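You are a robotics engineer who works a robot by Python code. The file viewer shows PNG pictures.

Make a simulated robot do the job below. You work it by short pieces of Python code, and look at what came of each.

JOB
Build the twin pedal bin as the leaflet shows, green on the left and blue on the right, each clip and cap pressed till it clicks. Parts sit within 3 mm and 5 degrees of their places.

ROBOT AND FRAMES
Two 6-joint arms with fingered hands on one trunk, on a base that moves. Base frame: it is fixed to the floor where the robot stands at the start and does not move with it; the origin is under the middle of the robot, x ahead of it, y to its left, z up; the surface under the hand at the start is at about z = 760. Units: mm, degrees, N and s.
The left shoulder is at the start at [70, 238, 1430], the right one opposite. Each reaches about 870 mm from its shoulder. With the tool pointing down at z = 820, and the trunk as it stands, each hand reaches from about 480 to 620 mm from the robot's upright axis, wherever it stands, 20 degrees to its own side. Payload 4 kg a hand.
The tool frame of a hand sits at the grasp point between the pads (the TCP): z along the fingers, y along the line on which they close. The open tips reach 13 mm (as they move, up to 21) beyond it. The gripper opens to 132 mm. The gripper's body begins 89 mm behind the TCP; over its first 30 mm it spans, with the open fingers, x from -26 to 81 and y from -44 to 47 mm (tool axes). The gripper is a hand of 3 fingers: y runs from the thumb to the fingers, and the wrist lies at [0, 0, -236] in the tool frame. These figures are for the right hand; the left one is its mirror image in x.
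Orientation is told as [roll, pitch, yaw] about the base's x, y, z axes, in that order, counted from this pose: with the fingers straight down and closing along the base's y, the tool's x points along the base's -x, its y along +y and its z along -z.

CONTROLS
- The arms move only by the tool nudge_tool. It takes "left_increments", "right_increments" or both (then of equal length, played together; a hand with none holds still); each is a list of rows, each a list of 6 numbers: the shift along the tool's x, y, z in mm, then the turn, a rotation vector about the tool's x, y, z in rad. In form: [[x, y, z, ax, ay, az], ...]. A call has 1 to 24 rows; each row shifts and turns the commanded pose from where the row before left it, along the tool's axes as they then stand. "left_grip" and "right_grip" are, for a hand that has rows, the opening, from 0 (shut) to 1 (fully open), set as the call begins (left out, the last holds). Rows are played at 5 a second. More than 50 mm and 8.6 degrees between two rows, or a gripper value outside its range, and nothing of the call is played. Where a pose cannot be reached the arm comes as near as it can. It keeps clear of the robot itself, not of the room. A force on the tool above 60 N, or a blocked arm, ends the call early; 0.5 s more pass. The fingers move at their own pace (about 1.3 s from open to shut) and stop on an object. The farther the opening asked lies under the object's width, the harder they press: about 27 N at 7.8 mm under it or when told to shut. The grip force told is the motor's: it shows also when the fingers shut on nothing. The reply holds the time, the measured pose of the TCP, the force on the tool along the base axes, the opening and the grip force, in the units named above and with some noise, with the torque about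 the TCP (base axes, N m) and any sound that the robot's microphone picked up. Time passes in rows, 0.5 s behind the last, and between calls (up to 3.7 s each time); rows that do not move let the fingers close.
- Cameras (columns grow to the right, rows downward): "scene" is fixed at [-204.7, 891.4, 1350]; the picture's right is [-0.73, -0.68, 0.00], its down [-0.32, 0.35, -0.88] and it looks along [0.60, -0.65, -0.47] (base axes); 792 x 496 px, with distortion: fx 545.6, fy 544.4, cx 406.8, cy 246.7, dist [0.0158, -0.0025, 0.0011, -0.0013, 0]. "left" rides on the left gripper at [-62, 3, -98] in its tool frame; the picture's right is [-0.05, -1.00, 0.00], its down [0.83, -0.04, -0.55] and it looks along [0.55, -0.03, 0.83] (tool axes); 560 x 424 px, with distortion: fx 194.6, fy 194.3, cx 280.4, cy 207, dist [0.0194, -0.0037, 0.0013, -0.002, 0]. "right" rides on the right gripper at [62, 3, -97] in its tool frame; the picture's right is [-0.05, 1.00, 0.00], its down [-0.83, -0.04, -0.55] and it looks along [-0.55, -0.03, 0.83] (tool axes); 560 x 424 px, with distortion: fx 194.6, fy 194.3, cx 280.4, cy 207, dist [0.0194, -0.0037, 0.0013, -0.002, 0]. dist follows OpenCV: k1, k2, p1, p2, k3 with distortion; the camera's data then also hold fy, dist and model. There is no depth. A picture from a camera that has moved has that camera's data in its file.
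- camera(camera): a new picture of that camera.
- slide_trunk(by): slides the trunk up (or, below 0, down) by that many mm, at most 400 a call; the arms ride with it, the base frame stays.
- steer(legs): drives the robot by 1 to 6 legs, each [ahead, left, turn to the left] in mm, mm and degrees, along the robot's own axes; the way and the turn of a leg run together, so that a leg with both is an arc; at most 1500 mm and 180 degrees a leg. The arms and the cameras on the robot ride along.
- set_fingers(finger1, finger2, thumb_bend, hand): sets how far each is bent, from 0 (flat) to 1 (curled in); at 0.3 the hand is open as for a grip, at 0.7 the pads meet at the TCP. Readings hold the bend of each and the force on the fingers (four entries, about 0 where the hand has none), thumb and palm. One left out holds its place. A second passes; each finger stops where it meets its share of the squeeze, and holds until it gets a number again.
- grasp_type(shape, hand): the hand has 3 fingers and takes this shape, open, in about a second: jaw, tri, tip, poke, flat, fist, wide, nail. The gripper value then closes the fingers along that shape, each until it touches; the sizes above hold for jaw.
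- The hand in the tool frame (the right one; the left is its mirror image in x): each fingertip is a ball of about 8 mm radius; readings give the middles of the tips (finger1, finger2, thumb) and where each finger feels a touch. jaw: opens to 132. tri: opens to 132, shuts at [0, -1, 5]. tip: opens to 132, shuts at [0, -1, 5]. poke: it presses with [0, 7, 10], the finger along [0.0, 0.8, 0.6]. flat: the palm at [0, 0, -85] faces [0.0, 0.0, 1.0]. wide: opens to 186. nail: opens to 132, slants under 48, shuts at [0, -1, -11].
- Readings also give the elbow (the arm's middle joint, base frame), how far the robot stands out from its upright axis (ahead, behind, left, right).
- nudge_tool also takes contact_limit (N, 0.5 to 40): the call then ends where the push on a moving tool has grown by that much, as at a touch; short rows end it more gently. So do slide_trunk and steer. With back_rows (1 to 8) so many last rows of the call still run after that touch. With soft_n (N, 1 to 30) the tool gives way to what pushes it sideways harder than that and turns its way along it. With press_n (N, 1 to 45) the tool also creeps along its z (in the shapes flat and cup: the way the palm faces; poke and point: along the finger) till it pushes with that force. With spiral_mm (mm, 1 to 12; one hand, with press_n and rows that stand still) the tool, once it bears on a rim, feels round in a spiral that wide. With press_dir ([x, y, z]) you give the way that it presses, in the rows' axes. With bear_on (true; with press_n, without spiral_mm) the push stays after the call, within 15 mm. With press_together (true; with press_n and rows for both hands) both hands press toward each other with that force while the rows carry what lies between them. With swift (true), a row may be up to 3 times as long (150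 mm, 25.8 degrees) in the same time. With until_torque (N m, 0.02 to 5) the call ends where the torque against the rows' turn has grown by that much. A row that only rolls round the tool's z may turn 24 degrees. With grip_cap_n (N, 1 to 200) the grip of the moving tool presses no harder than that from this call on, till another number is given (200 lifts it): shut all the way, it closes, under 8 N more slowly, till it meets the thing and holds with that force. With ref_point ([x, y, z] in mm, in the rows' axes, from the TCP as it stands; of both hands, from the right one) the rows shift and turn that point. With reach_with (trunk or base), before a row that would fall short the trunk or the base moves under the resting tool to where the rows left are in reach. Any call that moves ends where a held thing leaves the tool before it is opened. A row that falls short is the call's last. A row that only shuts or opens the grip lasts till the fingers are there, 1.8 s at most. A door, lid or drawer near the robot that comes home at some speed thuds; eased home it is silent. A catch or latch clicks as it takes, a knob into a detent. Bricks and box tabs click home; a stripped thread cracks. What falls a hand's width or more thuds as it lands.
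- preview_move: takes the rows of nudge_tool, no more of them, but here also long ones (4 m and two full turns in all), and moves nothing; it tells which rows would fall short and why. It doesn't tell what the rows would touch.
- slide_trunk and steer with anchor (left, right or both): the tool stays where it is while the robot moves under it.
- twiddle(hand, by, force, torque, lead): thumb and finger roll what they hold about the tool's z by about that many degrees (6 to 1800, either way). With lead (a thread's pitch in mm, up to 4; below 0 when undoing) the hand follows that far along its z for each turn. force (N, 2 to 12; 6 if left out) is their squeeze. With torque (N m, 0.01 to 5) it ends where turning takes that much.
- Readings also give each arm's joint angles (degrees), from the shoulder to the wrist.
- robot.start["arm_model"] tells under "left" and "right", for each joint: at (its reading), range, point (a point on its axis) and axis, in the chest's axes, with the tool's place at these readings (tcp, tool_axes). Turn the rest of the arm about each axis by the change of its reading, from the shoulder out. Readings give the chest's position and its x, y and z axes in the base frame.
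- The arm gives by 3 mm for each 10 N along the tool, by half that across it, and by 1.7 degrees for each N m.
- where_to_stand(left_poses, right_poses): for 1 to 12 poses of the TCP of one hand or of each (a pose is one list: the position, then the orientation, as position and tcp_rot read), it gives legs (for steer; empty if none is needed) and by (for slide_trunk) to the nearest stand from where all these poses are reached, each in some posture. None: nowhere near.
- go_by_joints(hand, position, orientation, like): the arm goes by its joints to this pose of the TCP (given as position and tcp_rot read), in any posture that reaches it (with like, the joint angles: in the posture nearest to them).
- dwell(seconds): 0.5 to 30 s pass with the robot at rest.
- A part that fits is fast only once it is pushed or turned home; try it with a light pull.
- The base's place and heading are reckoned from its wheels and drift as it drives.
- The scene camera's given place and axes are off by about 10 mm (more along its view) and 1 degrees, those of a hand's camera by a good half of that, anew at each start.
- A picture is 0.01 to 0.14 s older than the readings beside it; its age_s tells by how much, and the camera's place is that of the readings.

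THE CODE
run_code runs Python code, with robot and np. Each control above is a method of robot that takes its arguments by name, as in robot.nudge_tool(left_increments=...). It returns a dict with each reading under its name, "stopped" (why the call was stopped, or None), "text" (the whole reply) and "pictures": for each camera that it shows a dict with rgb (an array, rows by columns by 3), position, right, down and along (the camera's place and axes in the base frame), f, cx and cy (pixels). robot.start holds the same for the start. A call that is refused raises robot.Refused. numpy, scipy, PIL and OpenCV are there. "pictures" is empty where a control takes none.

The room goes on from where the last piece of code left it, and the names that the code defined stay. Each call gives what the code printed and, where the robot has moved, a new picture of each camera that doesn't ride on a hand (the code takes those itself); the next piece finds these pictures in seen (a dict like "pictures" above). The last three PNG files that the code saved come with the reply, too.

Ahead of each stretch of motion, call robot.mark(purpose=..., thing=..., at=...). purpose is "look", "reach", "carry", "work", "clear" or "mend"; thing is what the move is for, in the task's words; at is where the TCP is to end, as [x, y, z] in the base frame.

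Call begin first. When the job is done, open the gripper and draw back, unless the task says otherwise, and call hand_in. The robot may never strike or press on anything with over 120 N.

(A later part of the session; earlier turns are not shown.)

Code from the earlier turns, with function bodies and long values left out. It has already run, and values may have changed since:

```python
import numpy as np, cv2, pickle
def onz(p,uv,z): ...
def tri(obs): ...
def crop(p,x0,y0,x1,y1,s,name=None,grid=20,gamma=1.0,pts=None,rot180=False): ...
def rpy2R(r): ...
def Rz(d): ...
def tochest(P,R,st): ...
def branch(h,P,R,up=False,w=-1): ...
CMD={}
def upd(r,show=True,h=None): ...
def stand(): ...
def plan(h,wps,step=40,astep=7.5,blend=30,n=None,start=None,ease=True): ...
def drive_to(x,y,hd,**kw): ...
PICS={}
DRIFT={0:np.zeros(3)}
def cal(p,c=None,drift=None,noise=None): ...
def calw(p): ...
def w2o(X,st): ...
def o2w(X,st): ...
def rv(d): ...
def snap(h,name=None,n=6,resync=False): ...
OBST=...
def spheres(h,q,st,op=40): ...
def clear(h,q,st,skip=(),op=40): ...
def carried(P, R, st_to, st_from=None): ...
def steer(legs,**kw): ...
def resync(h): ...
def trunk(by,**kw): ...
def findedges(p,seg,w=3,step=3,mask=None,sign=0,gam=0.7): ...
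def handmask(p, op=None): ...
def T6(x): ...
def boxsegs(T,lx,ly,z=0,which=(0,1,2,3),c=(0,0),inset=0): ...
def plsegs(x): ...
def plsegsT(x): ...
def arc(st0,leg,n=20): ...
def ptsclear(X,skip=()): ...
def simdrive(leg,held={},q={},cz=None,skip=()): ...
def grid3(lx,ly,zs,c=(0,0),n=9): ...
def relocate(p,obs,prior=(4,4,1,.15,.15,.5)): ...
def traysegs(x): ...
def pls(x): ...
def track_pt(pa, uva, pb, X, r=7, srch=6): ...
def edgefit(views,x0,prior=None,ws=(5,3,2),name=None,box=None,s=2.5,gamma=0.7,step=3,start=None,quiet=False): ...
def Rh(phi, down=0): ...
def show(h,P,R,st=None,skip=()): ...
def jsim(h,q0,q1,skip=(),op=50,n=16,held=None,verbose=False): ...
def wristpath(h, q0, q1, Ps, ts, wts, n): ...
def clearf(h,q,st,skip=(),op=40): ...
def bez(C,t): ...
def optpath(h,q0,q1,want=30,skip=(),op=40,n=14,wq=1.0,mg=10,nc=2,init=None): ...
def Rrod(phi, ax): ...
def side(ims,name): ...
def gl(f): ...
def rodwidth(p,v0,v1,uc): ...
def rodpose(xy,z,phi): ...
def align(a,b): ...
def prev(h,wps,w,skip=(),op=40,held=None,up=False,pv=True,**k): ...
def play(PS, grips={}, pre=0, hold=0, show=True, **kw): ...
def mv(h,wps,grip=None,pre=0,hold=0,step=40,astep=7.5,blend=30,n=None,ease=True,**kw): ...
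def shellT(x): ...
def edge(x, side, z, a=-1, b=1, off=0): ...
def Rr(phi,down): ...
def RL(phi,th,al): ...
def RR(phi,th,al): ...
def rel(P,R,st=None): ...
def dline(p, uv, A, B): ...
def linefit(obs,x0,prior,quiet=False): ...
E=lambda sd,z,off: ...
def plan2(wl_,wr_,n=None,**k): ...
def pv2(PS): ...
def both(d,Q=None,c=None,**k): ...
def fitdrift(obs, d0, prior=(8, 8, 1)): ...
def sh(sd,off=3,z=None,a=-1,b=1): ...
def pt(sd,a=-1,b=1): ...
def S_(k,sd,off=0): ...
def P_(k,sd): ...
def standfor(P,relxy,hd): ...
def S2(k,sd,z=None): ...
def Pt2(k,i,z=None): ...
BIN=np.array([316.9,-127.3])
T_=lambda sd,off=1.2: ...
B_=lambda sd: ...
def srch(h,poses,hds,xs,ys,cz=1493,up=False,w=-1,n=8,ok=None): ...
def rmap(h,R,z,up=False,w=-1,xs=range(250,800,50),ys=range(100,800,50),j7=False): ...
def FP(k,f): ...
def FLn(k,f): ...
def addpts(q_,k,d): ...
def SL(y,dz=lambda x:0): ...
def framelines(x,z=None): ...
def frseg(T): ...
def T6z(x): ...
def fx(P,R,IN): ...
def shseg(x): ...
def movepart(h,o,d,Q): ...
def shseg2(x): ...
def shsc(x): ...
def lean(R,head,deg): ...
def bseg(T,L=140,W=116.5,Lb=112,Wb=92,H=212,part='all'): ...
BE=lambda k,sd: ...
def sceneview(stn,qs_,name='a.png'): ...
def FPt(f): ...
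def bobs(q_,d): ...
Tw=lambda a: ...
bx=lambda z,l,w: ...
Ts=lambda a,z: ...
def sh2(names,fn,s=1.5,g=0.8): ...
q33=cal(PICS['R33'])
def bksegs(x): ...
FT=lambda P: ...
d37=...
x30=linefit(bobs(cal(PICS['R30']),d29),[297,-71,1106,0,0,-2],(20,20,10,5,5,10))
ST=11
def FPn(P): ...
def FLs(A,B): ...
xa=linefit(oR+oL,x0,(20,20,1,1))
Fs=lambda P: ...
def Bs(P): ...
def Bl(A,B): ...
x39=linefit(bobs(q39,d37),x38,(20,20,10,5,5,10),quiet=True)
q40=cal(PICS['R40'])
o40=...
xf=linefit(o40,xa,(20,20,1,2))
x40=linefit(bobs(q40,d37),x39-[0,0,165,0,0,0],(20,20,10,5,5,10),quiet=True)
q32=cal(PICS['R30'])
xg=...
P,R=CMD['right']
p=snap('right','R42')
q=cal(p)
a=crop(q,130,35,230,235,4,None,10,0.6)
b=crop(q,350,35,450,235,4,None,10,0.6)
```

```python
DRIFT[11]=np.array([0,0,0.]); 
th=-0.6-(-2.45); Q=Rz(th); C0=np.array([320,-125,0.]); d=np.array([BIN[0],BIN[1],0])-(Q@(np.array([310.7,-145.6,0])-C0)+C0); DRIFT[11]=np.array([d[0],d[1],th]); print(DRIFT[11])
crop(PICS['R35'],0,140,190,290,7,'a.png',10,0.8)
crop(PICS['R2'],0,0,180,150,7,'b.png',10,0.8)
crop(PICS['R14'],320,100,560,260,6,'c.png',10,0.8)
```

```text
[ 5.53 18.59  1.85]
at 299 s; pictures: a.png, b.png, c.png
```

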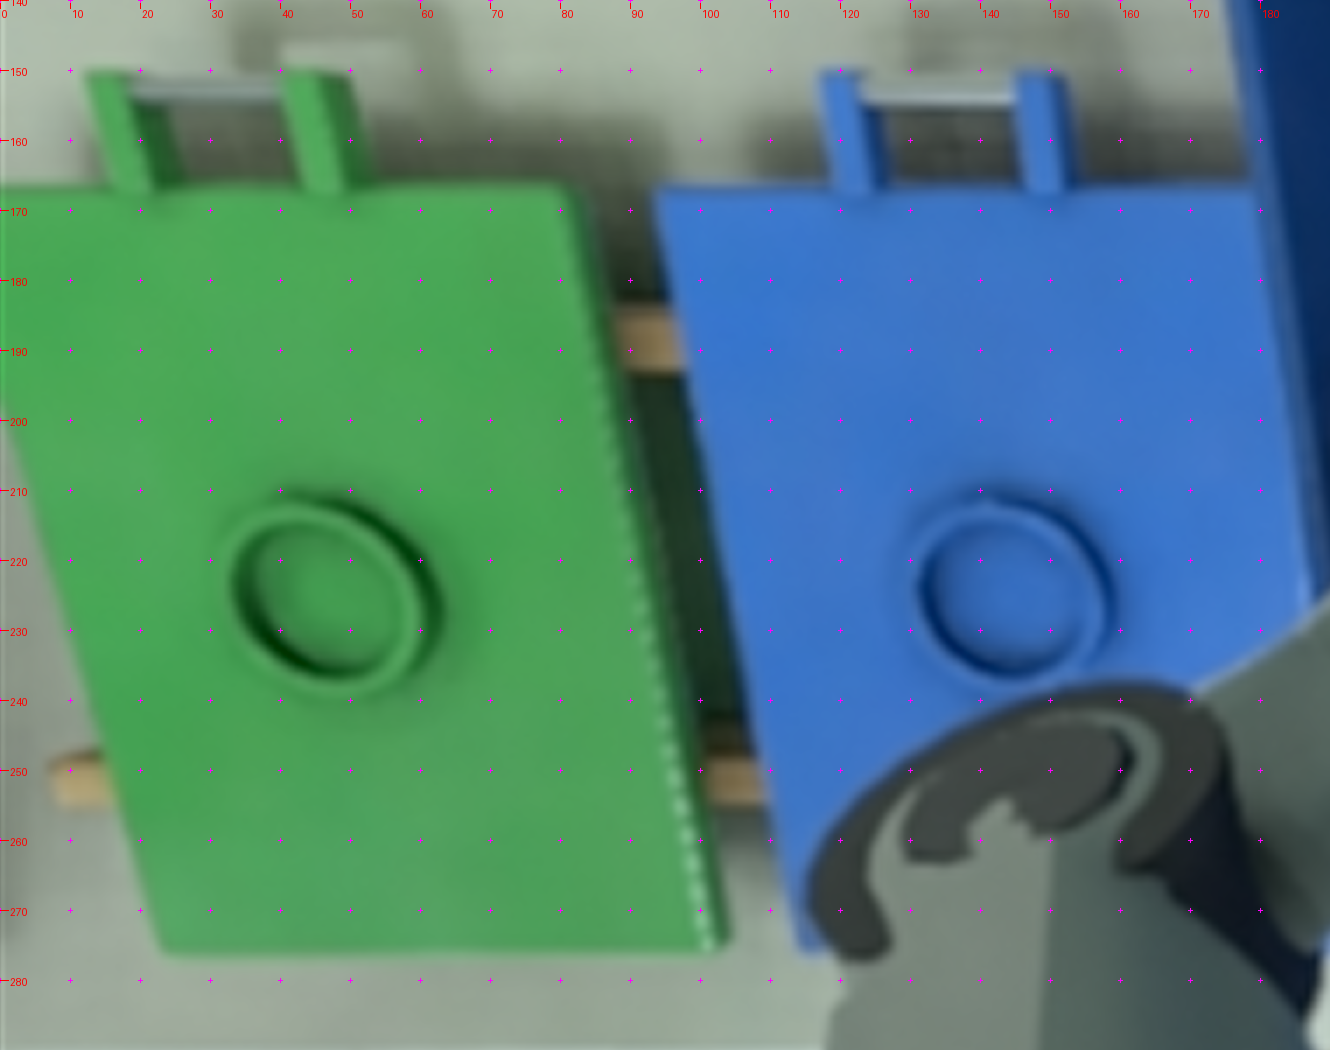

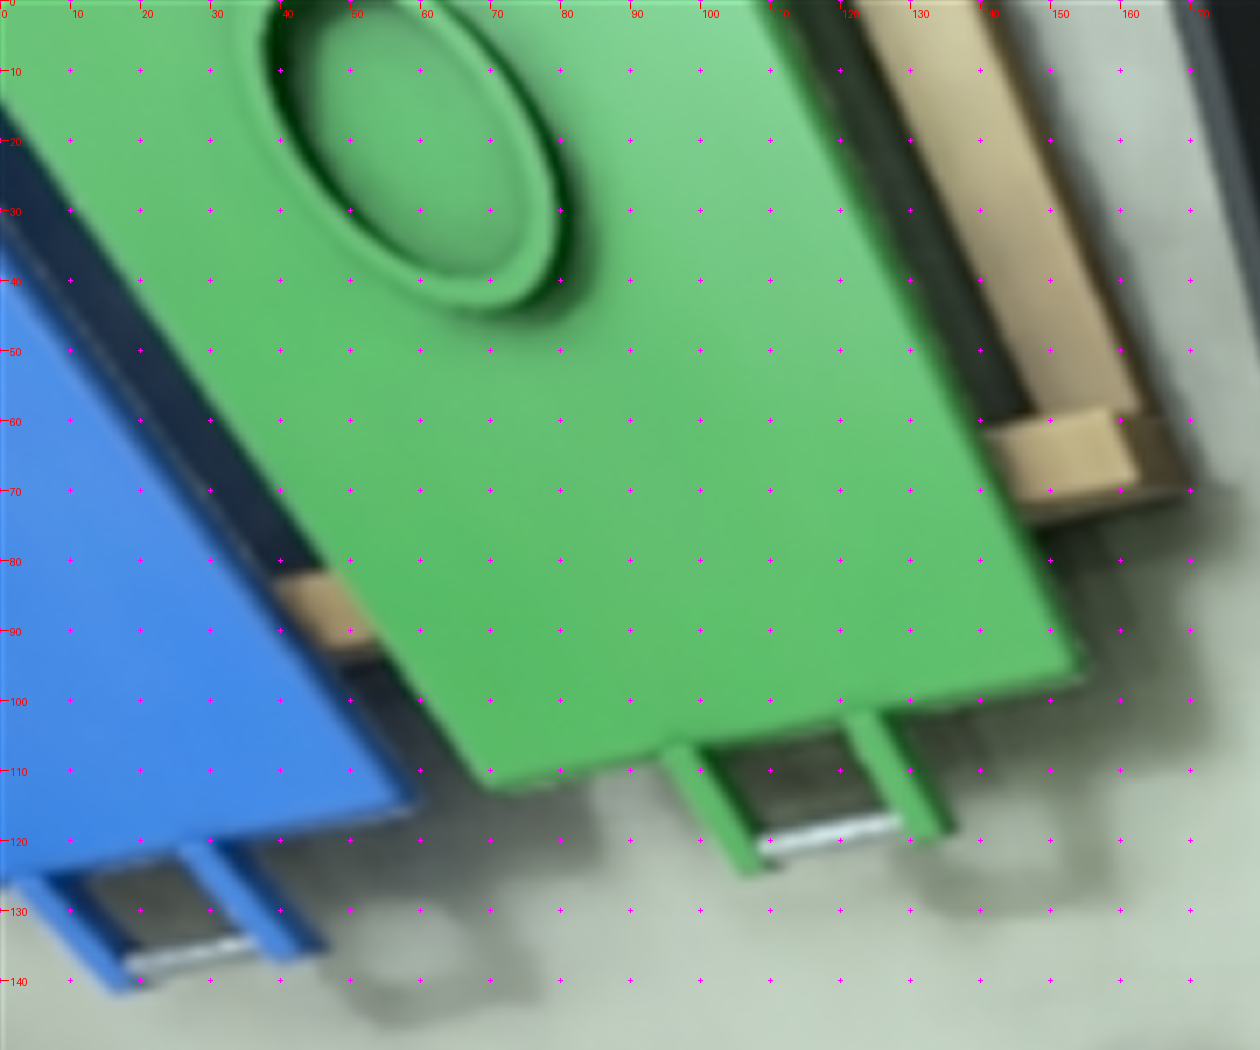

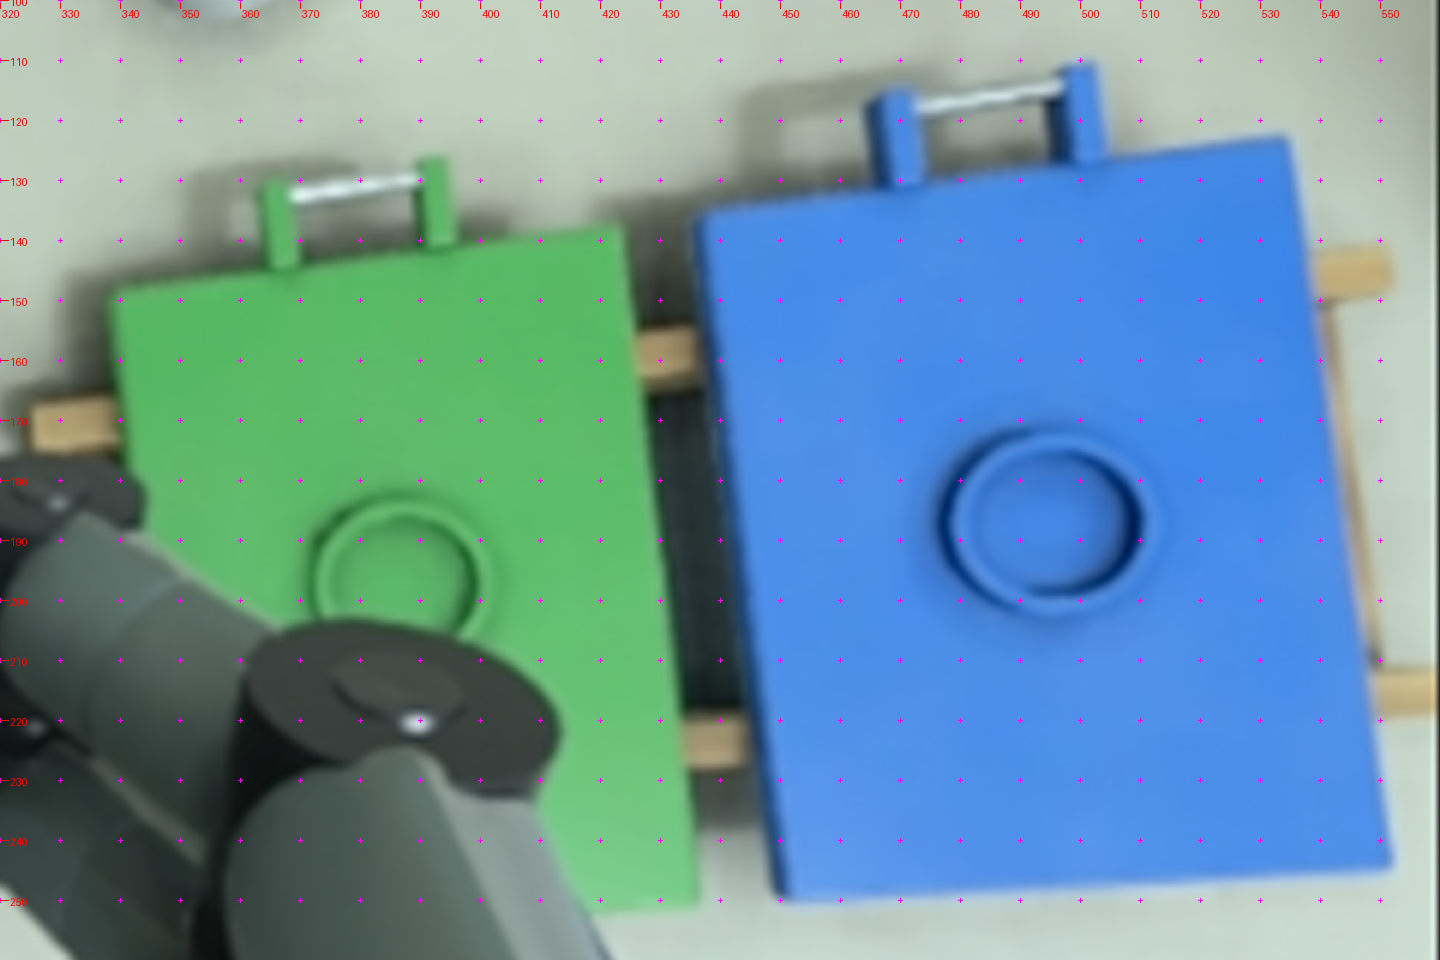

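```python
Rd=rpy2R([0,0,0])
for z in [800,930,1055,1075,1120]: rmap('right',Rd,z,xs=range(370,720,30),ys=range(120,560,40))
print(branch('right',*tochest(np.array([450,-300,800]),Rd,(0,0,0,1493)),False,-1),branch('right',*tochest(np.array([610,-300,1075]),Rd,(0,0,0,1493)),False,-1))
```

```text
z 800 up False   y: 120 160 200 240 280 320 360 400 440 480 520
             370       .   .   8  18  28  33  38  42  36  29  19
             400       .   .   9  18  27  32  37  35  29  20   6
             430       .   1   9  18  27  32  31  26  19   6   .
             460       .   3  10  19  27  25  20  14   2   .   .
             490       2   7  14  15  14  11   3   .   .   .   .
             520       .   .   .   .   .   .   .   .   .   .   .
             550       .   .   .   .   .   .   .   .   .   .   .
             580       .   .   .   .   .   .   .   .   .   .   .
             610       .   .   .   .   .   .   .   .   .   .   .
             640       .   .   .   .   .   .   .   .   .   .   .
             670       .   .   .   .   .   .   .   .   .   .   .
             700       .   .   .   .   .   .   .   .   .   .   .
z 930 up False   y: 120 160 200 240 280 320 360 400 440 480 520
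             370       .   .   3  19  21  23  25  29  32  35  38
             400       .   .   4  19  21  22  25  27  30  33  36
             430       .   .   5  19  21  22  24  27  29  32  34
             460       .   .   7  19  22  23  25  27  29  32  34
             490       .   .   8  19  24  25  26  28  30  33  27
             520       .   1  10  20  26  27  28  30  32  24  13
             550       .   6  14  23  27  30  31  26  19   8   .
             580       5  12  19  23  24  22  17  10   .   .   .
             610       .   .   4   5   3   .   .   .   .   .   .
             640       .   .   .   .   .   .   .   .   .   .   .
             670       .   .   .   .   .   .   .   .   .   .   .
             700       .   .   .   .   .   .   .   .   .   .   .
z 1055 up False   y: 120 160 200 240 280 320 360 400 440 480 520
             370       .   .   .   .   .   3  10  18  26  33  38
             400       .   .   .   .   .   2   7  13  19  24  28
             430       .   .   .   .   .   2   6  10  14  18  22
             460       .   .   0   0   0   2   5   9  12  15  18
             490       .   .   2   1   2   3   6   8  11  14  17
             520       .   .   4   4   4   5   7   9  12  15  18
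             550       .   1   7   6   7   8   9  11  14  17  20
             580       .   7  10  10  10  11  12  14  17  20  18
             610       4  12  14  14  14  15  17  19  22  11   .
             640      11  15  19  20  20  21  18  11   .   .   .
             670       .   .   1   3   1   .   .   .   .   .   .
             700       .   .   .   .   .   .   .   .   .   .   .
z 1075 up False   y: 120 160 200 240 280 320 360 400 440 480 520
             370       .   .   .   .   .   1   8  17  26  35  42
             400       .   .   .   .   .   .   5  11  18  23  27
             430       .   .   .   .   .   .   3   8  12  17  20
             460       .   .   .   .   .   .   2   6  10  13  16
             490       .   .   .   .   .   0   3   6   9  12  15
             520       .   .   1   0   1   2   4   6   9  12  15
             550       .   1   3   3   3   5   6   8  11  14  17
             580       .   6   7   7   7   8   9  11  14  17  21
             610       4  12  11  11  11  12  14  16  19  16   .
             640      10  14  17  16  17  18  20  16   5   .   .
             670       .   5   9  10   8   4   .   .   .   .   .
             700       .   .   .   .   .   .   .   .   .   .   .
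z 1120 up False   y: 120 160 200 240 280 320 360 400 440 480 520
             370       .   .   .   .   .   .   5  17  27   .   .
             400       .   .   .   .   .   .   0   8  16  23  29
             430       .   .   .   .   .   .   .   3   8  13  17
             460       .   .   .   .   .   .   .   0   4   8  12
             490       .   .   .   .   .   .   .   .   3   6   9
             520       .   .   .   .   .   .   .   0   3   6   9
             550       .   .   .   .   .   .   0   2   4   7  10
             580       .   1   0   0   0   1   3   5   7  10  14
             610       4   5   4   4   4   5   7   9  11  15  12
             640      10  10   9   9  10  11  12  15  16   1   .
             670      10  15  17  16  17  15   9   .   .   .   .
             700       .   .   .   .   .   .   .   .   .   .   .
[ 13.74   6.55   0.    51.81   7.04 -65.97 -94.46] [  39.78    7.23    0.     62.9     5.75 -103.02  -93.36]
at 299 s; pictures: none, as the robot has not moved
```

```python
w35=calw(PICS['R35']); w14=calw(PICS['R14']); w2=calw(PICS['R2']); w69=calw(PICS['L69']); w40=calw(PICS['R40'])
def tr(*o):
    return tri([(p,uv) for p,uv in o])
print('gRR',tr((w35,(80.5,166)),(w14,(423.5,137.5)),(w2,(69.3,112.3))))
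print('gRL',tr((w14,(339,148.3)),(w2,(153.5,96))))
print('gFR',tr((w35,(101.3,276)),(w14,(436.7,250.7))))
print('bRL',tr((w35,(93,166.5)),(w14,(437.5,135.5)),(w2,(57.5,115.7))))
print('bFL',tr((w35,(114,276)),(w14,(452,250.3))))
print('gring',tr((w35,(45.6,225.6)),(w14,(387.3,197.3))))
print('bring',tr((w35,(143,225.3)),(w14,(496,187.2))))
print('g armL tip',tr((w35,(15,150.3)),(w14,(366.5,130)),(w2,(131.7,120))))
print('g armR tip',tr((w35,(43.2,150)),(w14,(392.5,126.2)),(w2,(107,124.7))))
print('g pin mid',tr((w35,(31.5,152.8)),(w14,(378.5,131)),(w2,(120.5,118.8))))
crop(PICS['R33'],160,0,540,110,4.5,'a.png',10,0.5); crop(PICS['R40'],0,0,380,110,4.5,'b.png',10,0.5); crop(PICS['S19'],470,85,560,135,18,'c.png',5,0.5)
```

```text
gRR (array([ 434.3 , -459.72,  791.31]), [0.2, 0.3, 0.2])
gRL (array([ 419.34, -330.82,  788.98]), [0.4, 0.4])
gFR (array([ 255.8 , -480.65,  792.93]), [0.4, 0.5])
bRL (array([ 436.83, -478.94,  792.21]), [0.4, 0.4, 1.2])
bFL (array([ 258.  , -501.5 ,  792.81]), [0.3, 0.4])
gring (array([ 336.78, -405.9 ,  798.72]), [0.3, 0.3])
bring (array([ 355.11, -554.27,  797.75]), [0.2, 0.2])
g armL tip (array([ 447.02, -372.32,  795.53]), [0.6, 0.4, 0.9])
g armR tip (array([ 452.16, -412.07,  794.99]), [0.4, 0.3, 0.7])
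g pin mid (array([ 445.79, -391.28,  791.98]), [0.4, 0.9, 1.1])
at 299 s; pictures: a.png, b.png, c.png
```

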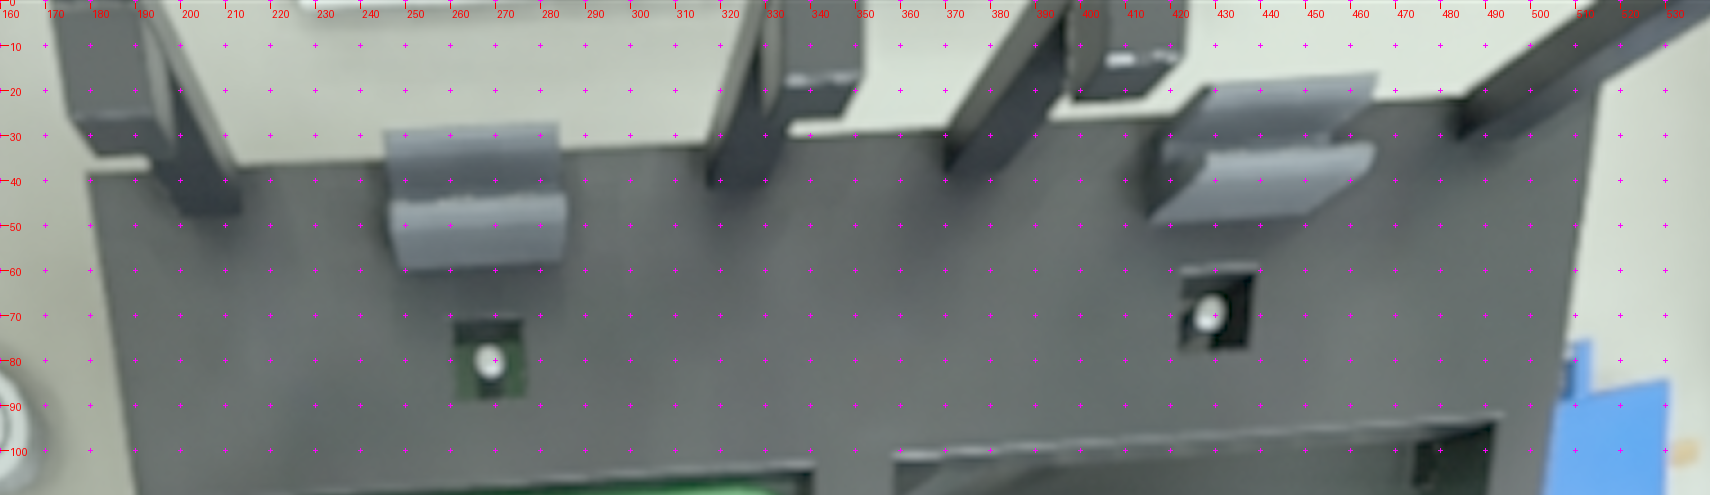

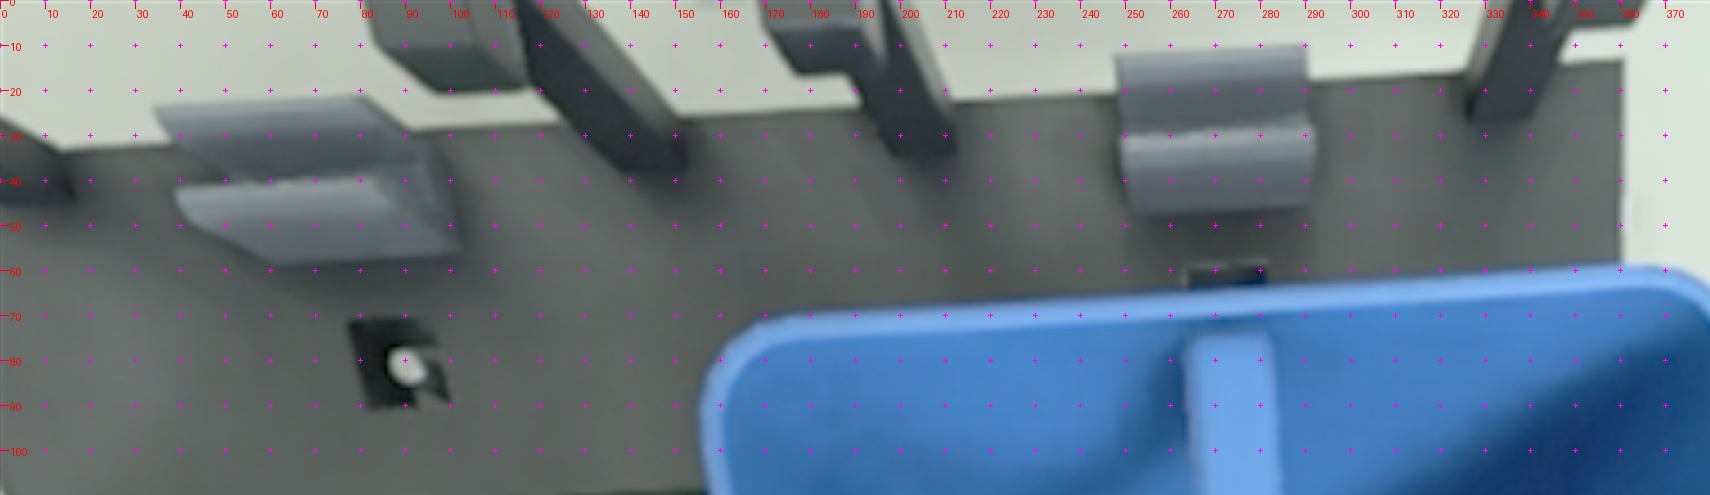

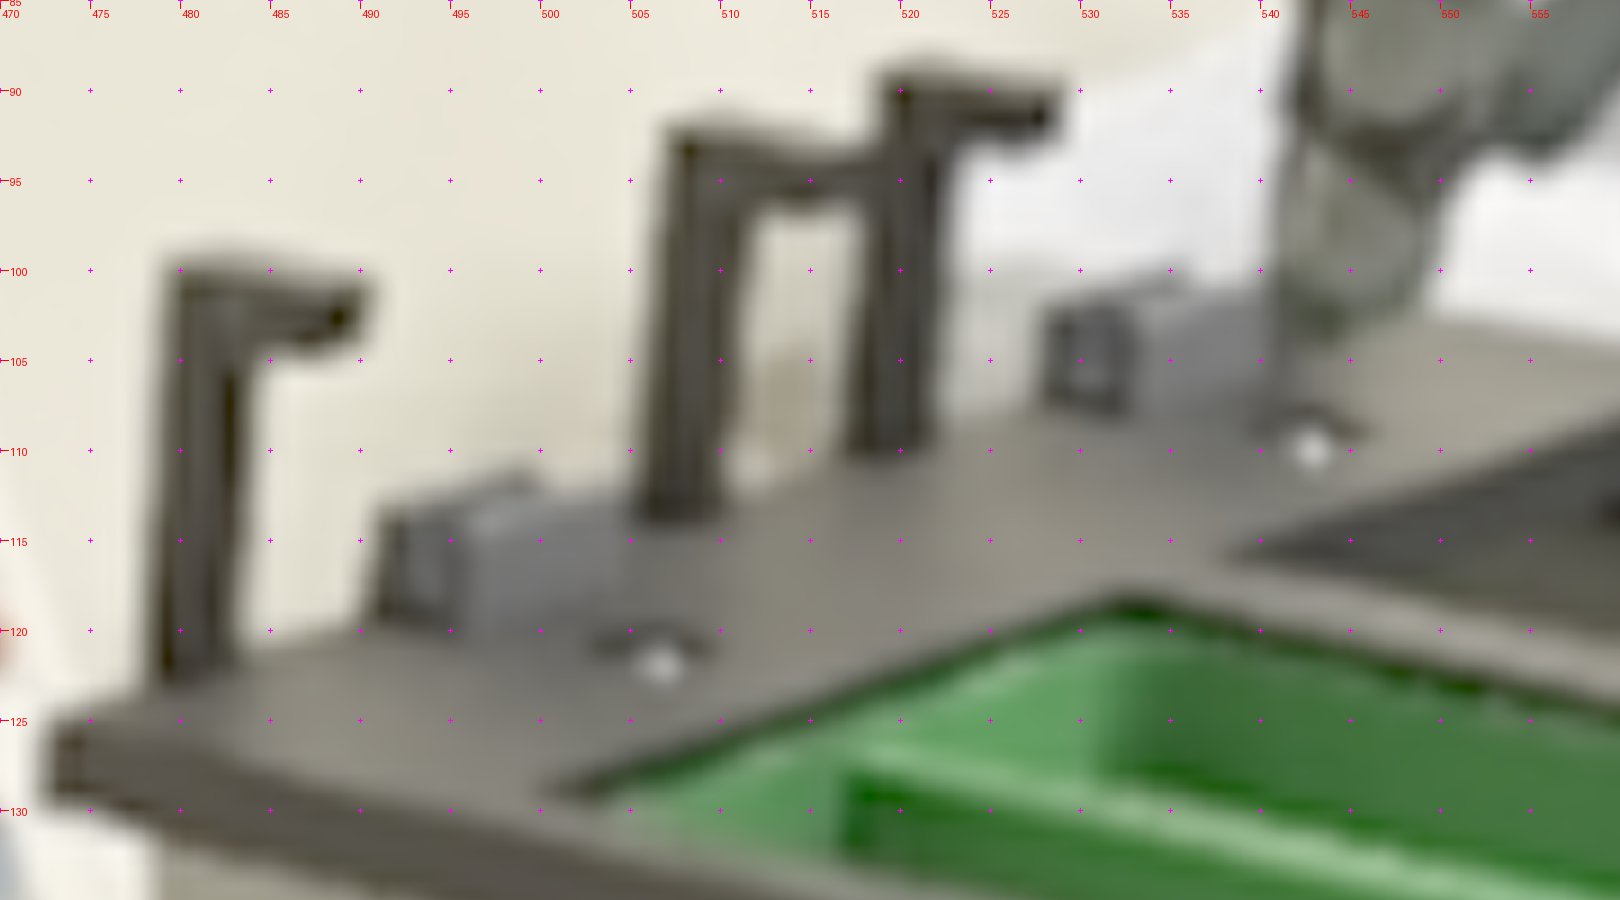

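```python
def inframe(p,x):
    q=dict(p); Q=Rz(-x[2]); q['position']=Q@(np.array(p['position'])-[x[0],x[1],x[3]])
    for k in ('right','down','along'): q[k]=Q@np.array(p[k])
    return q
o33=[(q33,FPn([55,128.6,0]),[(204,111.6)]),(q33,FPn([55,8,0]),[(341,104)]),(q33,FPn([-89,8,0]),[(341.3,254.5)]),(q33,FPn([-89,128.6,0]),[(224.5,263.5)]),(q33,FPn([109.8,140,0]),[(179.2,38.3)]),(q33,FPn([77.5,70,0]),[(268.8,79.8)]),(q33,FPn([77.5,-70,0]),[(430.2,68.6)]),(q33,FPn([55,-8,0]),[(358.3,102)]),(q33,FPn([55,-128.6,0]),[(493.7,93)]),(q33,FPn([-100,-140,0]),[(483,254.5)])]
xf33=linefit(o33,[314,-140,-2,1044],(20,20,2,5))
f33=inframe(q33,xf33); f40=inframe(q40,xf); S19=cal(PICS['S19'])
print(f33['position'],f40['position'])
for nm,a,b in [('L rear top-left',(245,29),(34,23.5)),('L rear top-right',(284,27.2),(82,21)),('L front top rear-left',(246.5,44.7),(39,41.5)),('L front top rear-right',(285.5,43),(83,39)),('L front bottom left',(249,60),(60,58.8)),('L front bottom right',(284.7,58),(102.5,56.2)),
   ('R rear top-left',(428,19),(247.7,12.2)),('R rear top-right',(466.5,16),(290.3,9.8)),('R front top rl',(428,34),(248.7,30.3)),('R front top rr',(465.5,31.5),(292,27.7)),('R fb l',(415,49.3),(251.3,47.5)),('R fb r',(450.5,47),(290,45.5)),
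   ('post2 tip bottom l',(332,27.3),(97,20.7)),('post2 tip top l',(334,17.5),(84,10.5)),('post3 tip bottom l',(398.3,22.5),(176.5,16.8)),('post2 foot l',(317,42),(139,38.5))]:
    print(nm,tr((f33,a),(f40,b)))
```

```text
fit [ 313.89 -139.13   -2.14 1044.64] +- [0.16 0.17 0.07 0.24] res [-0.2, 0.1, -0.4, -0.6, 0.0, -0.1, -0.4, -0.4, 0.2, 1.4, -0.1, -0.5, 0.3, 0.3, 0.2, 0.2, 0.3, -0.1, -0.0, 0.1]
[  2.14  69.95 186.18] [  1.98 -64.42 172.47]
L rear top-left (array([107.18,  85.08,  13.15]), [0.2, 0.2])
L rear top-right (array([107.96,  55.35,  11.62]), [0.2, 0.3])
L front top rear-left (array([96.68, 85.02, 13.42]), [0.1, 0.1])
L front top rear-right (array([95.62, 55.16, 14.98]), [0.2, 0.2])
L front bottom left (array([92.12, 85.16,  1.5 ]), [0.0, 0.0])
L front bottom right (array([92.52, 55.3 ,  0.76]), [0.1, 0.1])
R rear top-left (array([107.13, -55.75,  12.27]), [0.2, 0.3])
R rear top-right (array([106.94, -85.09,  12.7 ]), [0.3, 0.3])
R front top rl (array([ 95.9 , -55.28,  13.98]), [0.3, 0.3])
R front top rr (array([ 96.54, -85.53,  12.73]), [0.4, 0.4])
R fb l (array([ 92.8 , -55.13,   0.31]), [0.3, 0.3])
R fb r (array([ 92.28, -84.77,   0.84]), [0.6, 0.6])
post2 tip bottom l (array([89.41, 26.58, 39.48]), [0.1, 0.1])
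post2 tip top l (array([90.11, 27.35, 46.24]), [0.5, 0.7])
post3 tip bottom l (array([ 89.74, -16.87,  39.05]), [0.4, 0.5])
post2 foot l (array([103.6 ,  27.37,  -1.03]), [0.0, 0.0])
at 299 s; pictures: none, as the robot has not moved
```

```python
OBST['posts']=((416,-128),-0.6,24,262,1040,1092)
P,R=CMD['right']; st=stand(); print(st)
def relw(p,phi,pitch,roll): return rel(p,Rr(phi,pitch)@rv([0,0,roll]))
W=[(P+[0,-0.5,50],R), relw((650,-370,1105),0,72,-40), relw((540,-420,1095),0,80,-110), relw((420,-440,1070),0,90,-180)]
prev('right',W,-1,op=36,blend=40)
print(Rz(-st[2])@(P-[st[0],st[1],0]))
```

```text
(-413.4, 147.2, -3.0, 1493.4)
[ 289. -211. 1056.] [ 45.   7.   0.  47.   4. -70.  86.] 25 (13, 'bin', 'dist') 
[ 278. -218. 1084.] [ 43.   9.   0.  56.   6. -77.  80.] 32 (41, 'bin', 'dist') 
[ 265. -226. 1092.] [ 41.  10.   0.  61.   8. -81.  72.] 33 (48, 'bin', 'dist') 
[ 251. -234. 1096.] [ 39.  12.   0.  64.  11. -84.  64.] 31 (51, 'bin', 'dist') 
[ 238. -243. 1099.] [ 37.  14.   0.  67.  13. -86.  57.] 29 (53, 'bin', 'dist') 
[ 225. -250. 1102.] [ 36.  16.   0.  70.  15. -88.  49.] 27 (57, 'bin', 'dist') 
[ 212. -257. 1103.] [ 34.  18.   0.  73.  17. -90.  42.] 25 (62, 'bin', 'dist') 
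[ 200. -263. 1103.] [ 33.  19.   0.  75.  19. -92.  35.] 23 (69, 'bin', 'dist') 
[ 188. -267. 1102.] [ 31.  21.   0.  77.  21. -93.  28.] 22 (73, 'bin', 'dist') 
[ 176. -272. 1101.] [ 30.  22.   0.  79.  23. -94.  21.] 21 (72, 'bin', 'dist') 
[ 164. -277. 1100.] [ 28.  23.   0.  80.  24. -95.  14.] 20 (73, 'bin', 'dist') 
[ 152. -281. 1099.] [ 27.  25.   0.  82.  26. -96.   7.] 19 (75, 'bin', 'dist') 
[ 140. -286. 1098.] [ 25.  26.   0.  84.  27. -97.   0.] 18 (78, 'bin', 'dist') 
[ 128. -291. 1097.] [ 24.  28.   0.  86.  28. -98.  -7.] 17 (83, 'bin', 'dist') 
[ 116. -295. 1096.] [ 22.  29.   0.  87.  30. -99. -13.] 16 (90, 'bin', 'dist') 
[ 104. -299. 1094.] [ 20.  31.   0.  89.  31. -99. -20.] 16 (99, 'bin', 'dist') 
[  92. -302. 1092.] [  18.   32.    0.   90.   33. -100.  -27.] 15 (106, 'bin', 'dist') 
[  79. -303. 1090.] [  17.   34.    0.   92.   35. -100.  -33.] 15 (114, 'bin', 'dist') 
[  66. -305. 1087.] [  15.   36.    0.   93.   37. -100.  -40.] 15 (123, 'bin', 'dist') 
[  53. -306. 1085.] [  13.   37.    0.   95.   39. -101.  -46.] 14 (134, 'bin', 'dist') 
[  41. -308. 1082.] [  11.   39.    0.   96.   41. -101.  -53.] 14 (146, 'bin', 'dist') 
[  28. -309. 1079.] [   9.   40.    0.   97.   42. -101.  -59.] 14 (159, 'bin', 'dist') 
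[  15. -311. 1077.] [   7.   42.    0.   99.   44. -101.  -65.] 14 (173, 'bin', 'dist') 
[   2. -312. 1074.] [   5.   43.    0.  100.   45. -101.  -72.] 14 (187, 'bin', 'dist') 
[ -11. -313. 1071.] [   3.   45.    0.  101.   46. -100.  -78.] 15 (203, 'bin', 'dist') 
[ -17. -314. 1070.] [   2.   45.    0.  102.   46. -100.  -81.] 15 (211, 'bin', 'dist') 
26 every row is in reach
right fingertips at the last pose, as now bent (base frame): [[-7.0, -302.0, 1068.0], [17.0, -308.0, 1068.0], [0.0, -324.0, 1070.0]]
[ 719.69 -320.42 1035.64]
at 299 s; pictures: scene
```

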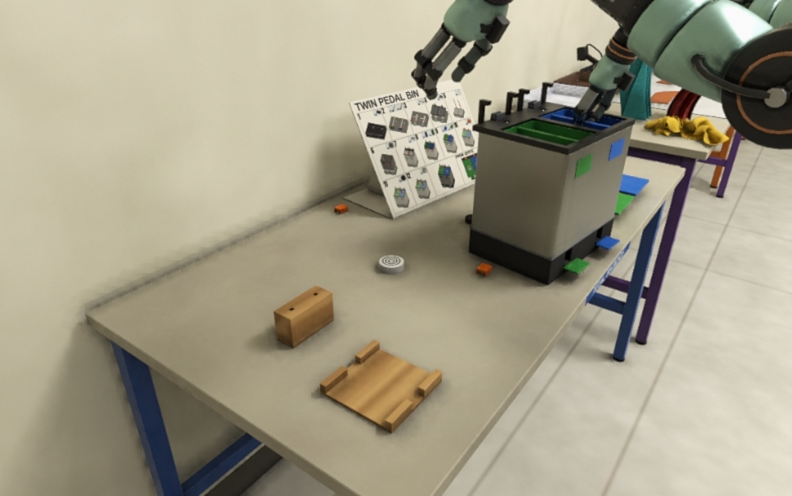

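```python
robot.mark(purpose='clear',thing='blue bucket',at=list(map(float,P+[0,0,60])))
ps=[(P+[0,-0.7,-0.3],R)]*3+[(P+[0,-0.7,6],R)]
CMD_save=CMD['right']
W=[(P+[0,-0.7,62],R), relw((650,-370,1105),0,72,-40), relw((540,-420,1095),0,80,-110), relw((420,-435,1075),0,90,-180)]
ps2=plan('right',W,blend=35,astep=8.2,start=ps[-1]); print(len(ps2))
r=play({'right':ps+ps2[:2]},{'right':36})
assert not r['stopped']
robot.mark(purpose='reach',thing='green lid',at=[337,-405,800])
r=play({'right':ps2[2:]},{'right':64})
Lg=w2o([337,-405,0],ST); s=standfor(Lg,(445,-395),6.6-1.85); leg=drive_to(*s); print(s,leg); simdrive(leg)
```

```text
25
right t 301.4 pos [ 282.7 -217.8 1092. ] err [ 2.41 -1.5  -1.53] [ 0.  -0.2 -0.3] F [-1.4, -0.2, 1.0] M [0.01, -0.02, -0.03] w 35.4 ff [0.0, 0.0, 0.0, 0.1, 0.1, 0.1] q [42.4, 8.6, 0.0, 59.0, 5.3, -79.5, 81.7] 
right t 306.4 pos [ -17.6 -310.7 1074.4] err [-0.86 -1.52 -0.6 ] [-0.1 -0.1  0.2] F [-0.7, -0.1, 0.1] M [-0.01, -0.02, 0.01] w 62.9 ff [0.0, 0.0, 0.0, 0.0, 0.0, 0.1] q [0.5, 46.9, 0.0, 104.8, 47.7, -100.4, -79.3] 
(np.float64(-154.35635115826886), np.float64(-67.01042085042809), 4.75) [255.93729246638586, -218.3076931403837, 7.75]
{'left': (160, 'posts', 'dist'), 'right': (100, 'bin', 'dist')}
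at 306 s; pictures: scene
```

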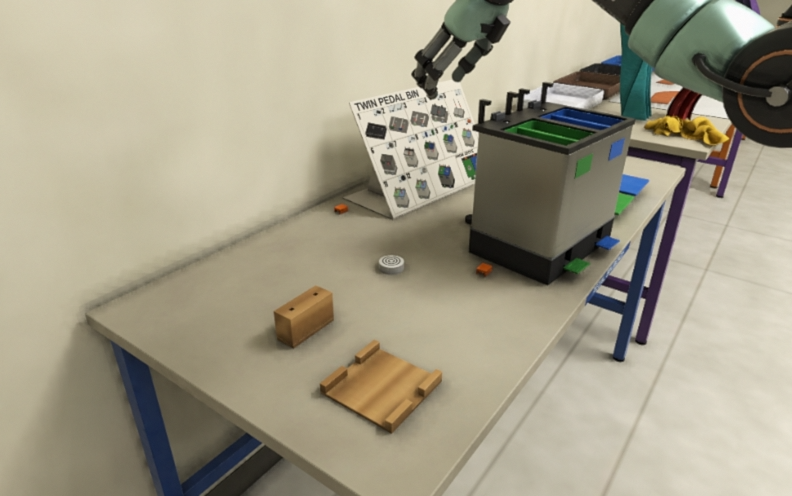

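```python
r=steer([[float(v) for v in leg]]); ST=12; DRIFT[12]=DRIFT[11].copy()
r=upd(robot.dwell(seconds=0.8),False); print(stand())
p=snap('right','R43'); crop(p,0,0,560,424,2,'a.png',gamma=0.7); p=snap('left','L71'); crop(p,0,0,560,424,2,'b.png',gamma=0.7)
```

```text
time: 309.2 | left_position: [550.1, 128.6, 1185.4] | left_tcp_rot: [-8.8, -35.3, 6.2] | left_force: [0.7, 0.5, -0.1] | left_moment: [0.02, 0.01, 0.0] | left_gripper_width: 44.9 | left_grasp_force: 0.1 | left_finger forces: [0.0, 0.1, 0.0, 0.0, 0.0, 0.0] | left_fingertips: [[-12.2, 29.7, 5.1], [12.4, 29.7, 5.3], [0.0, -31.8, 3.6]] | left_joint angles: [36.6, -9.4, 0.0, 81.5, -1.5, -82.5, 91.7] | right_position: [301.4, -470.1, 1073.5] | right_tcp_rot: [0.0, 0.1, 4.9] | right_force: [-0.3, 0.5, -0.3] | right_moment: [0.01, -0.02, 0.01] | right_gripper_width: 62.9 | right_grasp_force: 0.1 | right_finger forces: [0.0, 0.0, 0.1, 0.1, 0.0, 0.1] | right_fingertips: [[11.7, 39.9, 4.8], [-12.4, 40.6, 5.6], [0.4, -41.0, 4.3]] | right_joint angles: [0.5, 46.9, 0.0, 104.9, 47.8, -100.4, -79.1] | robot x, y, heading: [-147.6, -67.6, 4.8] | chest position: [-145.0, -71.5, 1492.2]
   left meas-cmd [-4.9   0.89 -2.53] [ 0.01 -0.21 -0.07]
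   right meas-cmd [-5.93 -4.17 -1.5 ] [-0.01  0.1   0.1 ]
(-147.7, -67.6, 4.8, 1492.8)
R43 tool [ 302.49 -468.19 1074.45] [-0.18 -0.13  4.8 ] minus cmd [-4.84 -2.26 -0.55]
L71 tool [ 549.07  130.08 1186.42] [ -8.63 -35.08   6.24] minus cmd [-5.93  2.37 -1.51]
at 310 s; pictures: scene, a.png, b.png
```

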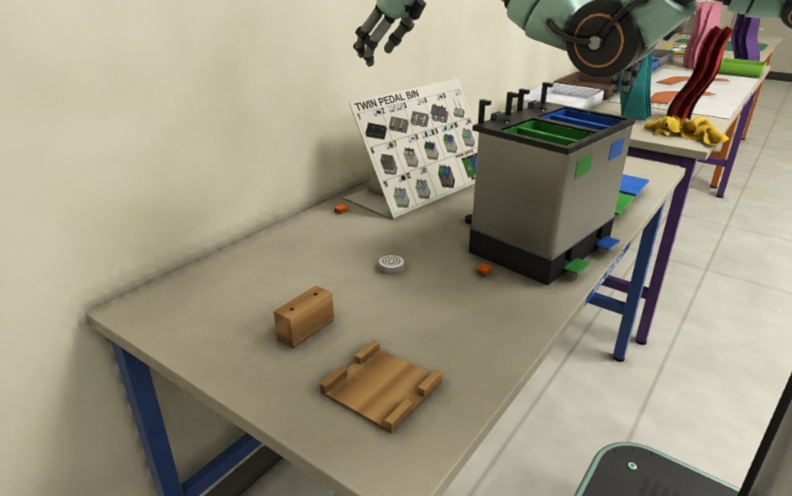

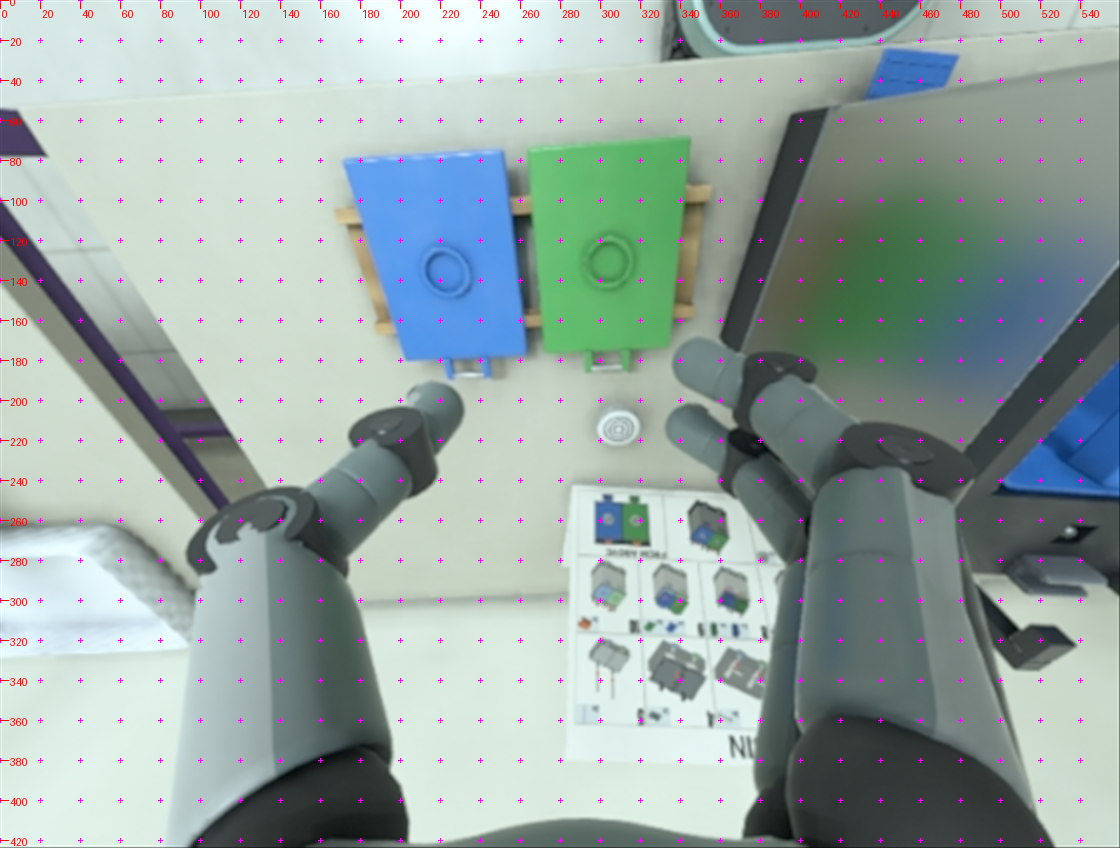

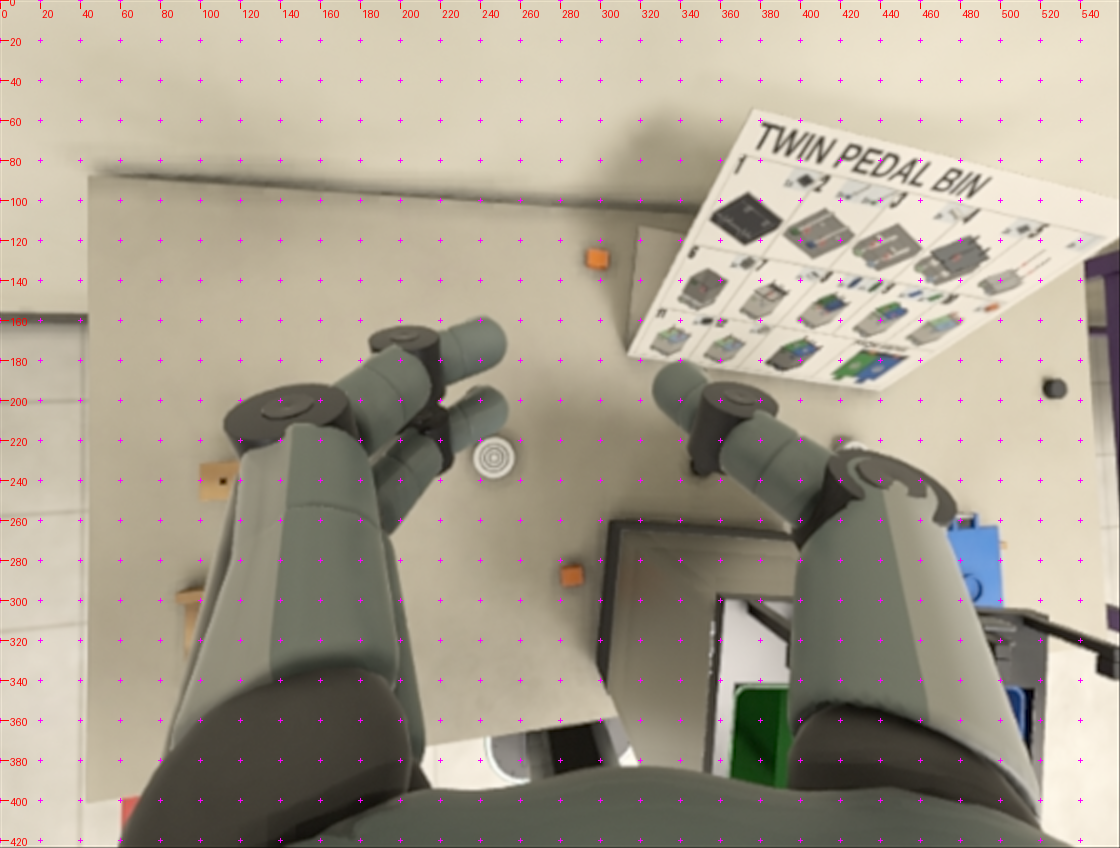

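```python
q43=cal(PICS['R43'])
for nm,uv,z in [('FL',(345,69),792.3),('FR',(263.7,73),792.3),('RL',(334,173.5),792.3),('RR',(273,176),792.3),('ring',(304.3,130),798.3),('bring',(223.3,135.3),798.3),('cap',(309,214),778)]:
    X=onz(q43,uv,z); print(nm,X,o2w(X,ST))
Gc=onz(q43,(304.3,130),798.3)
def lidsegs(x,LF=-90,LR=90,W=65):
    T=T6z(x) if len(x)==6 else (lambda P:Rz(x[3])@np.array(P,float)+x[:3])
    return [(T([LF,-60,0]),T([LF,60,0])),(T([LR,28,0]),T([LR,60,0])),(T([LR,-28,0]),T([LR,-60,0])),(T([-85,W,0]),T([85,W,0])),(T([-85,-W,0]),T([85,-W,0]))]
xl_=edgefit([(q43,lidsegs,handmask(PICS['R43']))],[Gc[0],Gc[1],792.3,4.8],prior=(20,20,1,10),name=['a.png'],box=[(240,55,370,200)],s=7)
resync('right')
Rl0=rpy2R([0,0,xl_[3]]); W=[(np.array([Gc[0],Gc[1],900]),Rl0),(np.array([Gc[0],Gc[1],838]),Rl0)]
prev('right',W,-1,op=64,skip=('lids',))
```

```text
FL [ 224.71 -369.66  792.3 ] [ 238.19 -354.02  792.3 ]
FR [ 233.97 -498.64  792.3 ] [ 251.6  -482.64  792.3 ]
RL [ 402.92 -353.96  792.3 ] [ 415.8  -332.57  792.3 ]
RR [ 412.86 -482.29  792.3 ] [ 429.88 -460.51  792.3 ]
ring [ 316.85 -425.79  798.3 ] [ 332.1  -407.15  798.3 ]
bring [ 331.28 -574.69  798.3 ] [ 351.32 -555.5   798.3 ]
cap [ 519.72 -391.83  778.  ] [ 533.76 -366.65  778.  ]
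fit [ 319.17 -426.78  793.39    5.18] +- [0.27 0.25 0.65 0.23] [(0, 0, 25, -0.0, 0.5), (0, 1, 6, -0.1, 0.4), (0, 2, 5, -0.1, 0.1), (0, 3, 31, 0.2, 0.2), (0, 4, 29, -0.2, 0.2)]
[ 303. -464. 1058.] [   0.   44.    0.  102.   44. -100.  -81.] 15 (135, 'bin', 'knuckle') 
[ 306. -456. 1024.] [  1.  38.   0.  99.  38. -98. -85.] 17 (117, 'bin', 'knuckle') 
[ 309. -448.  991.] [  1.  33.   0.  94.  33. -95. -88.] 20 (107, 'bin', 'knuckle') 
[ 312. -440.  957.] [  2.  28.   0.  89.  28. -91. -91.] 24 (99, 'bin', 'knuckle') 
[ 315. -432.  924.] [  4.  25.   0.  82.  25. -87. -93.] 28 (90, 'bin', 'knuckle') 
[ 317. -427.  890.] [  5.  22.   0.  75.  22. -82. -96.] 33 (85, 'bin', 'knuckle') 
[ 317. -426.  855.] [  7.  19.   0.  67.  20. -75. -98.] 40 (85, 'bin', 'knuckle') 
[ 317. -426.  838.] [   9.   18.    0.   62.   19.  -72. -100.] 40 (84, 'table', 'dist') 
8 every row is in reach
right fingertips at the last pose, as now bent (base frame): [[303.0, -388.0, 833.0], [327.0, -386.0, 833.0], [322.0, -467.0, 834.0]]
at 310 s; pictures: scene, a.png
```

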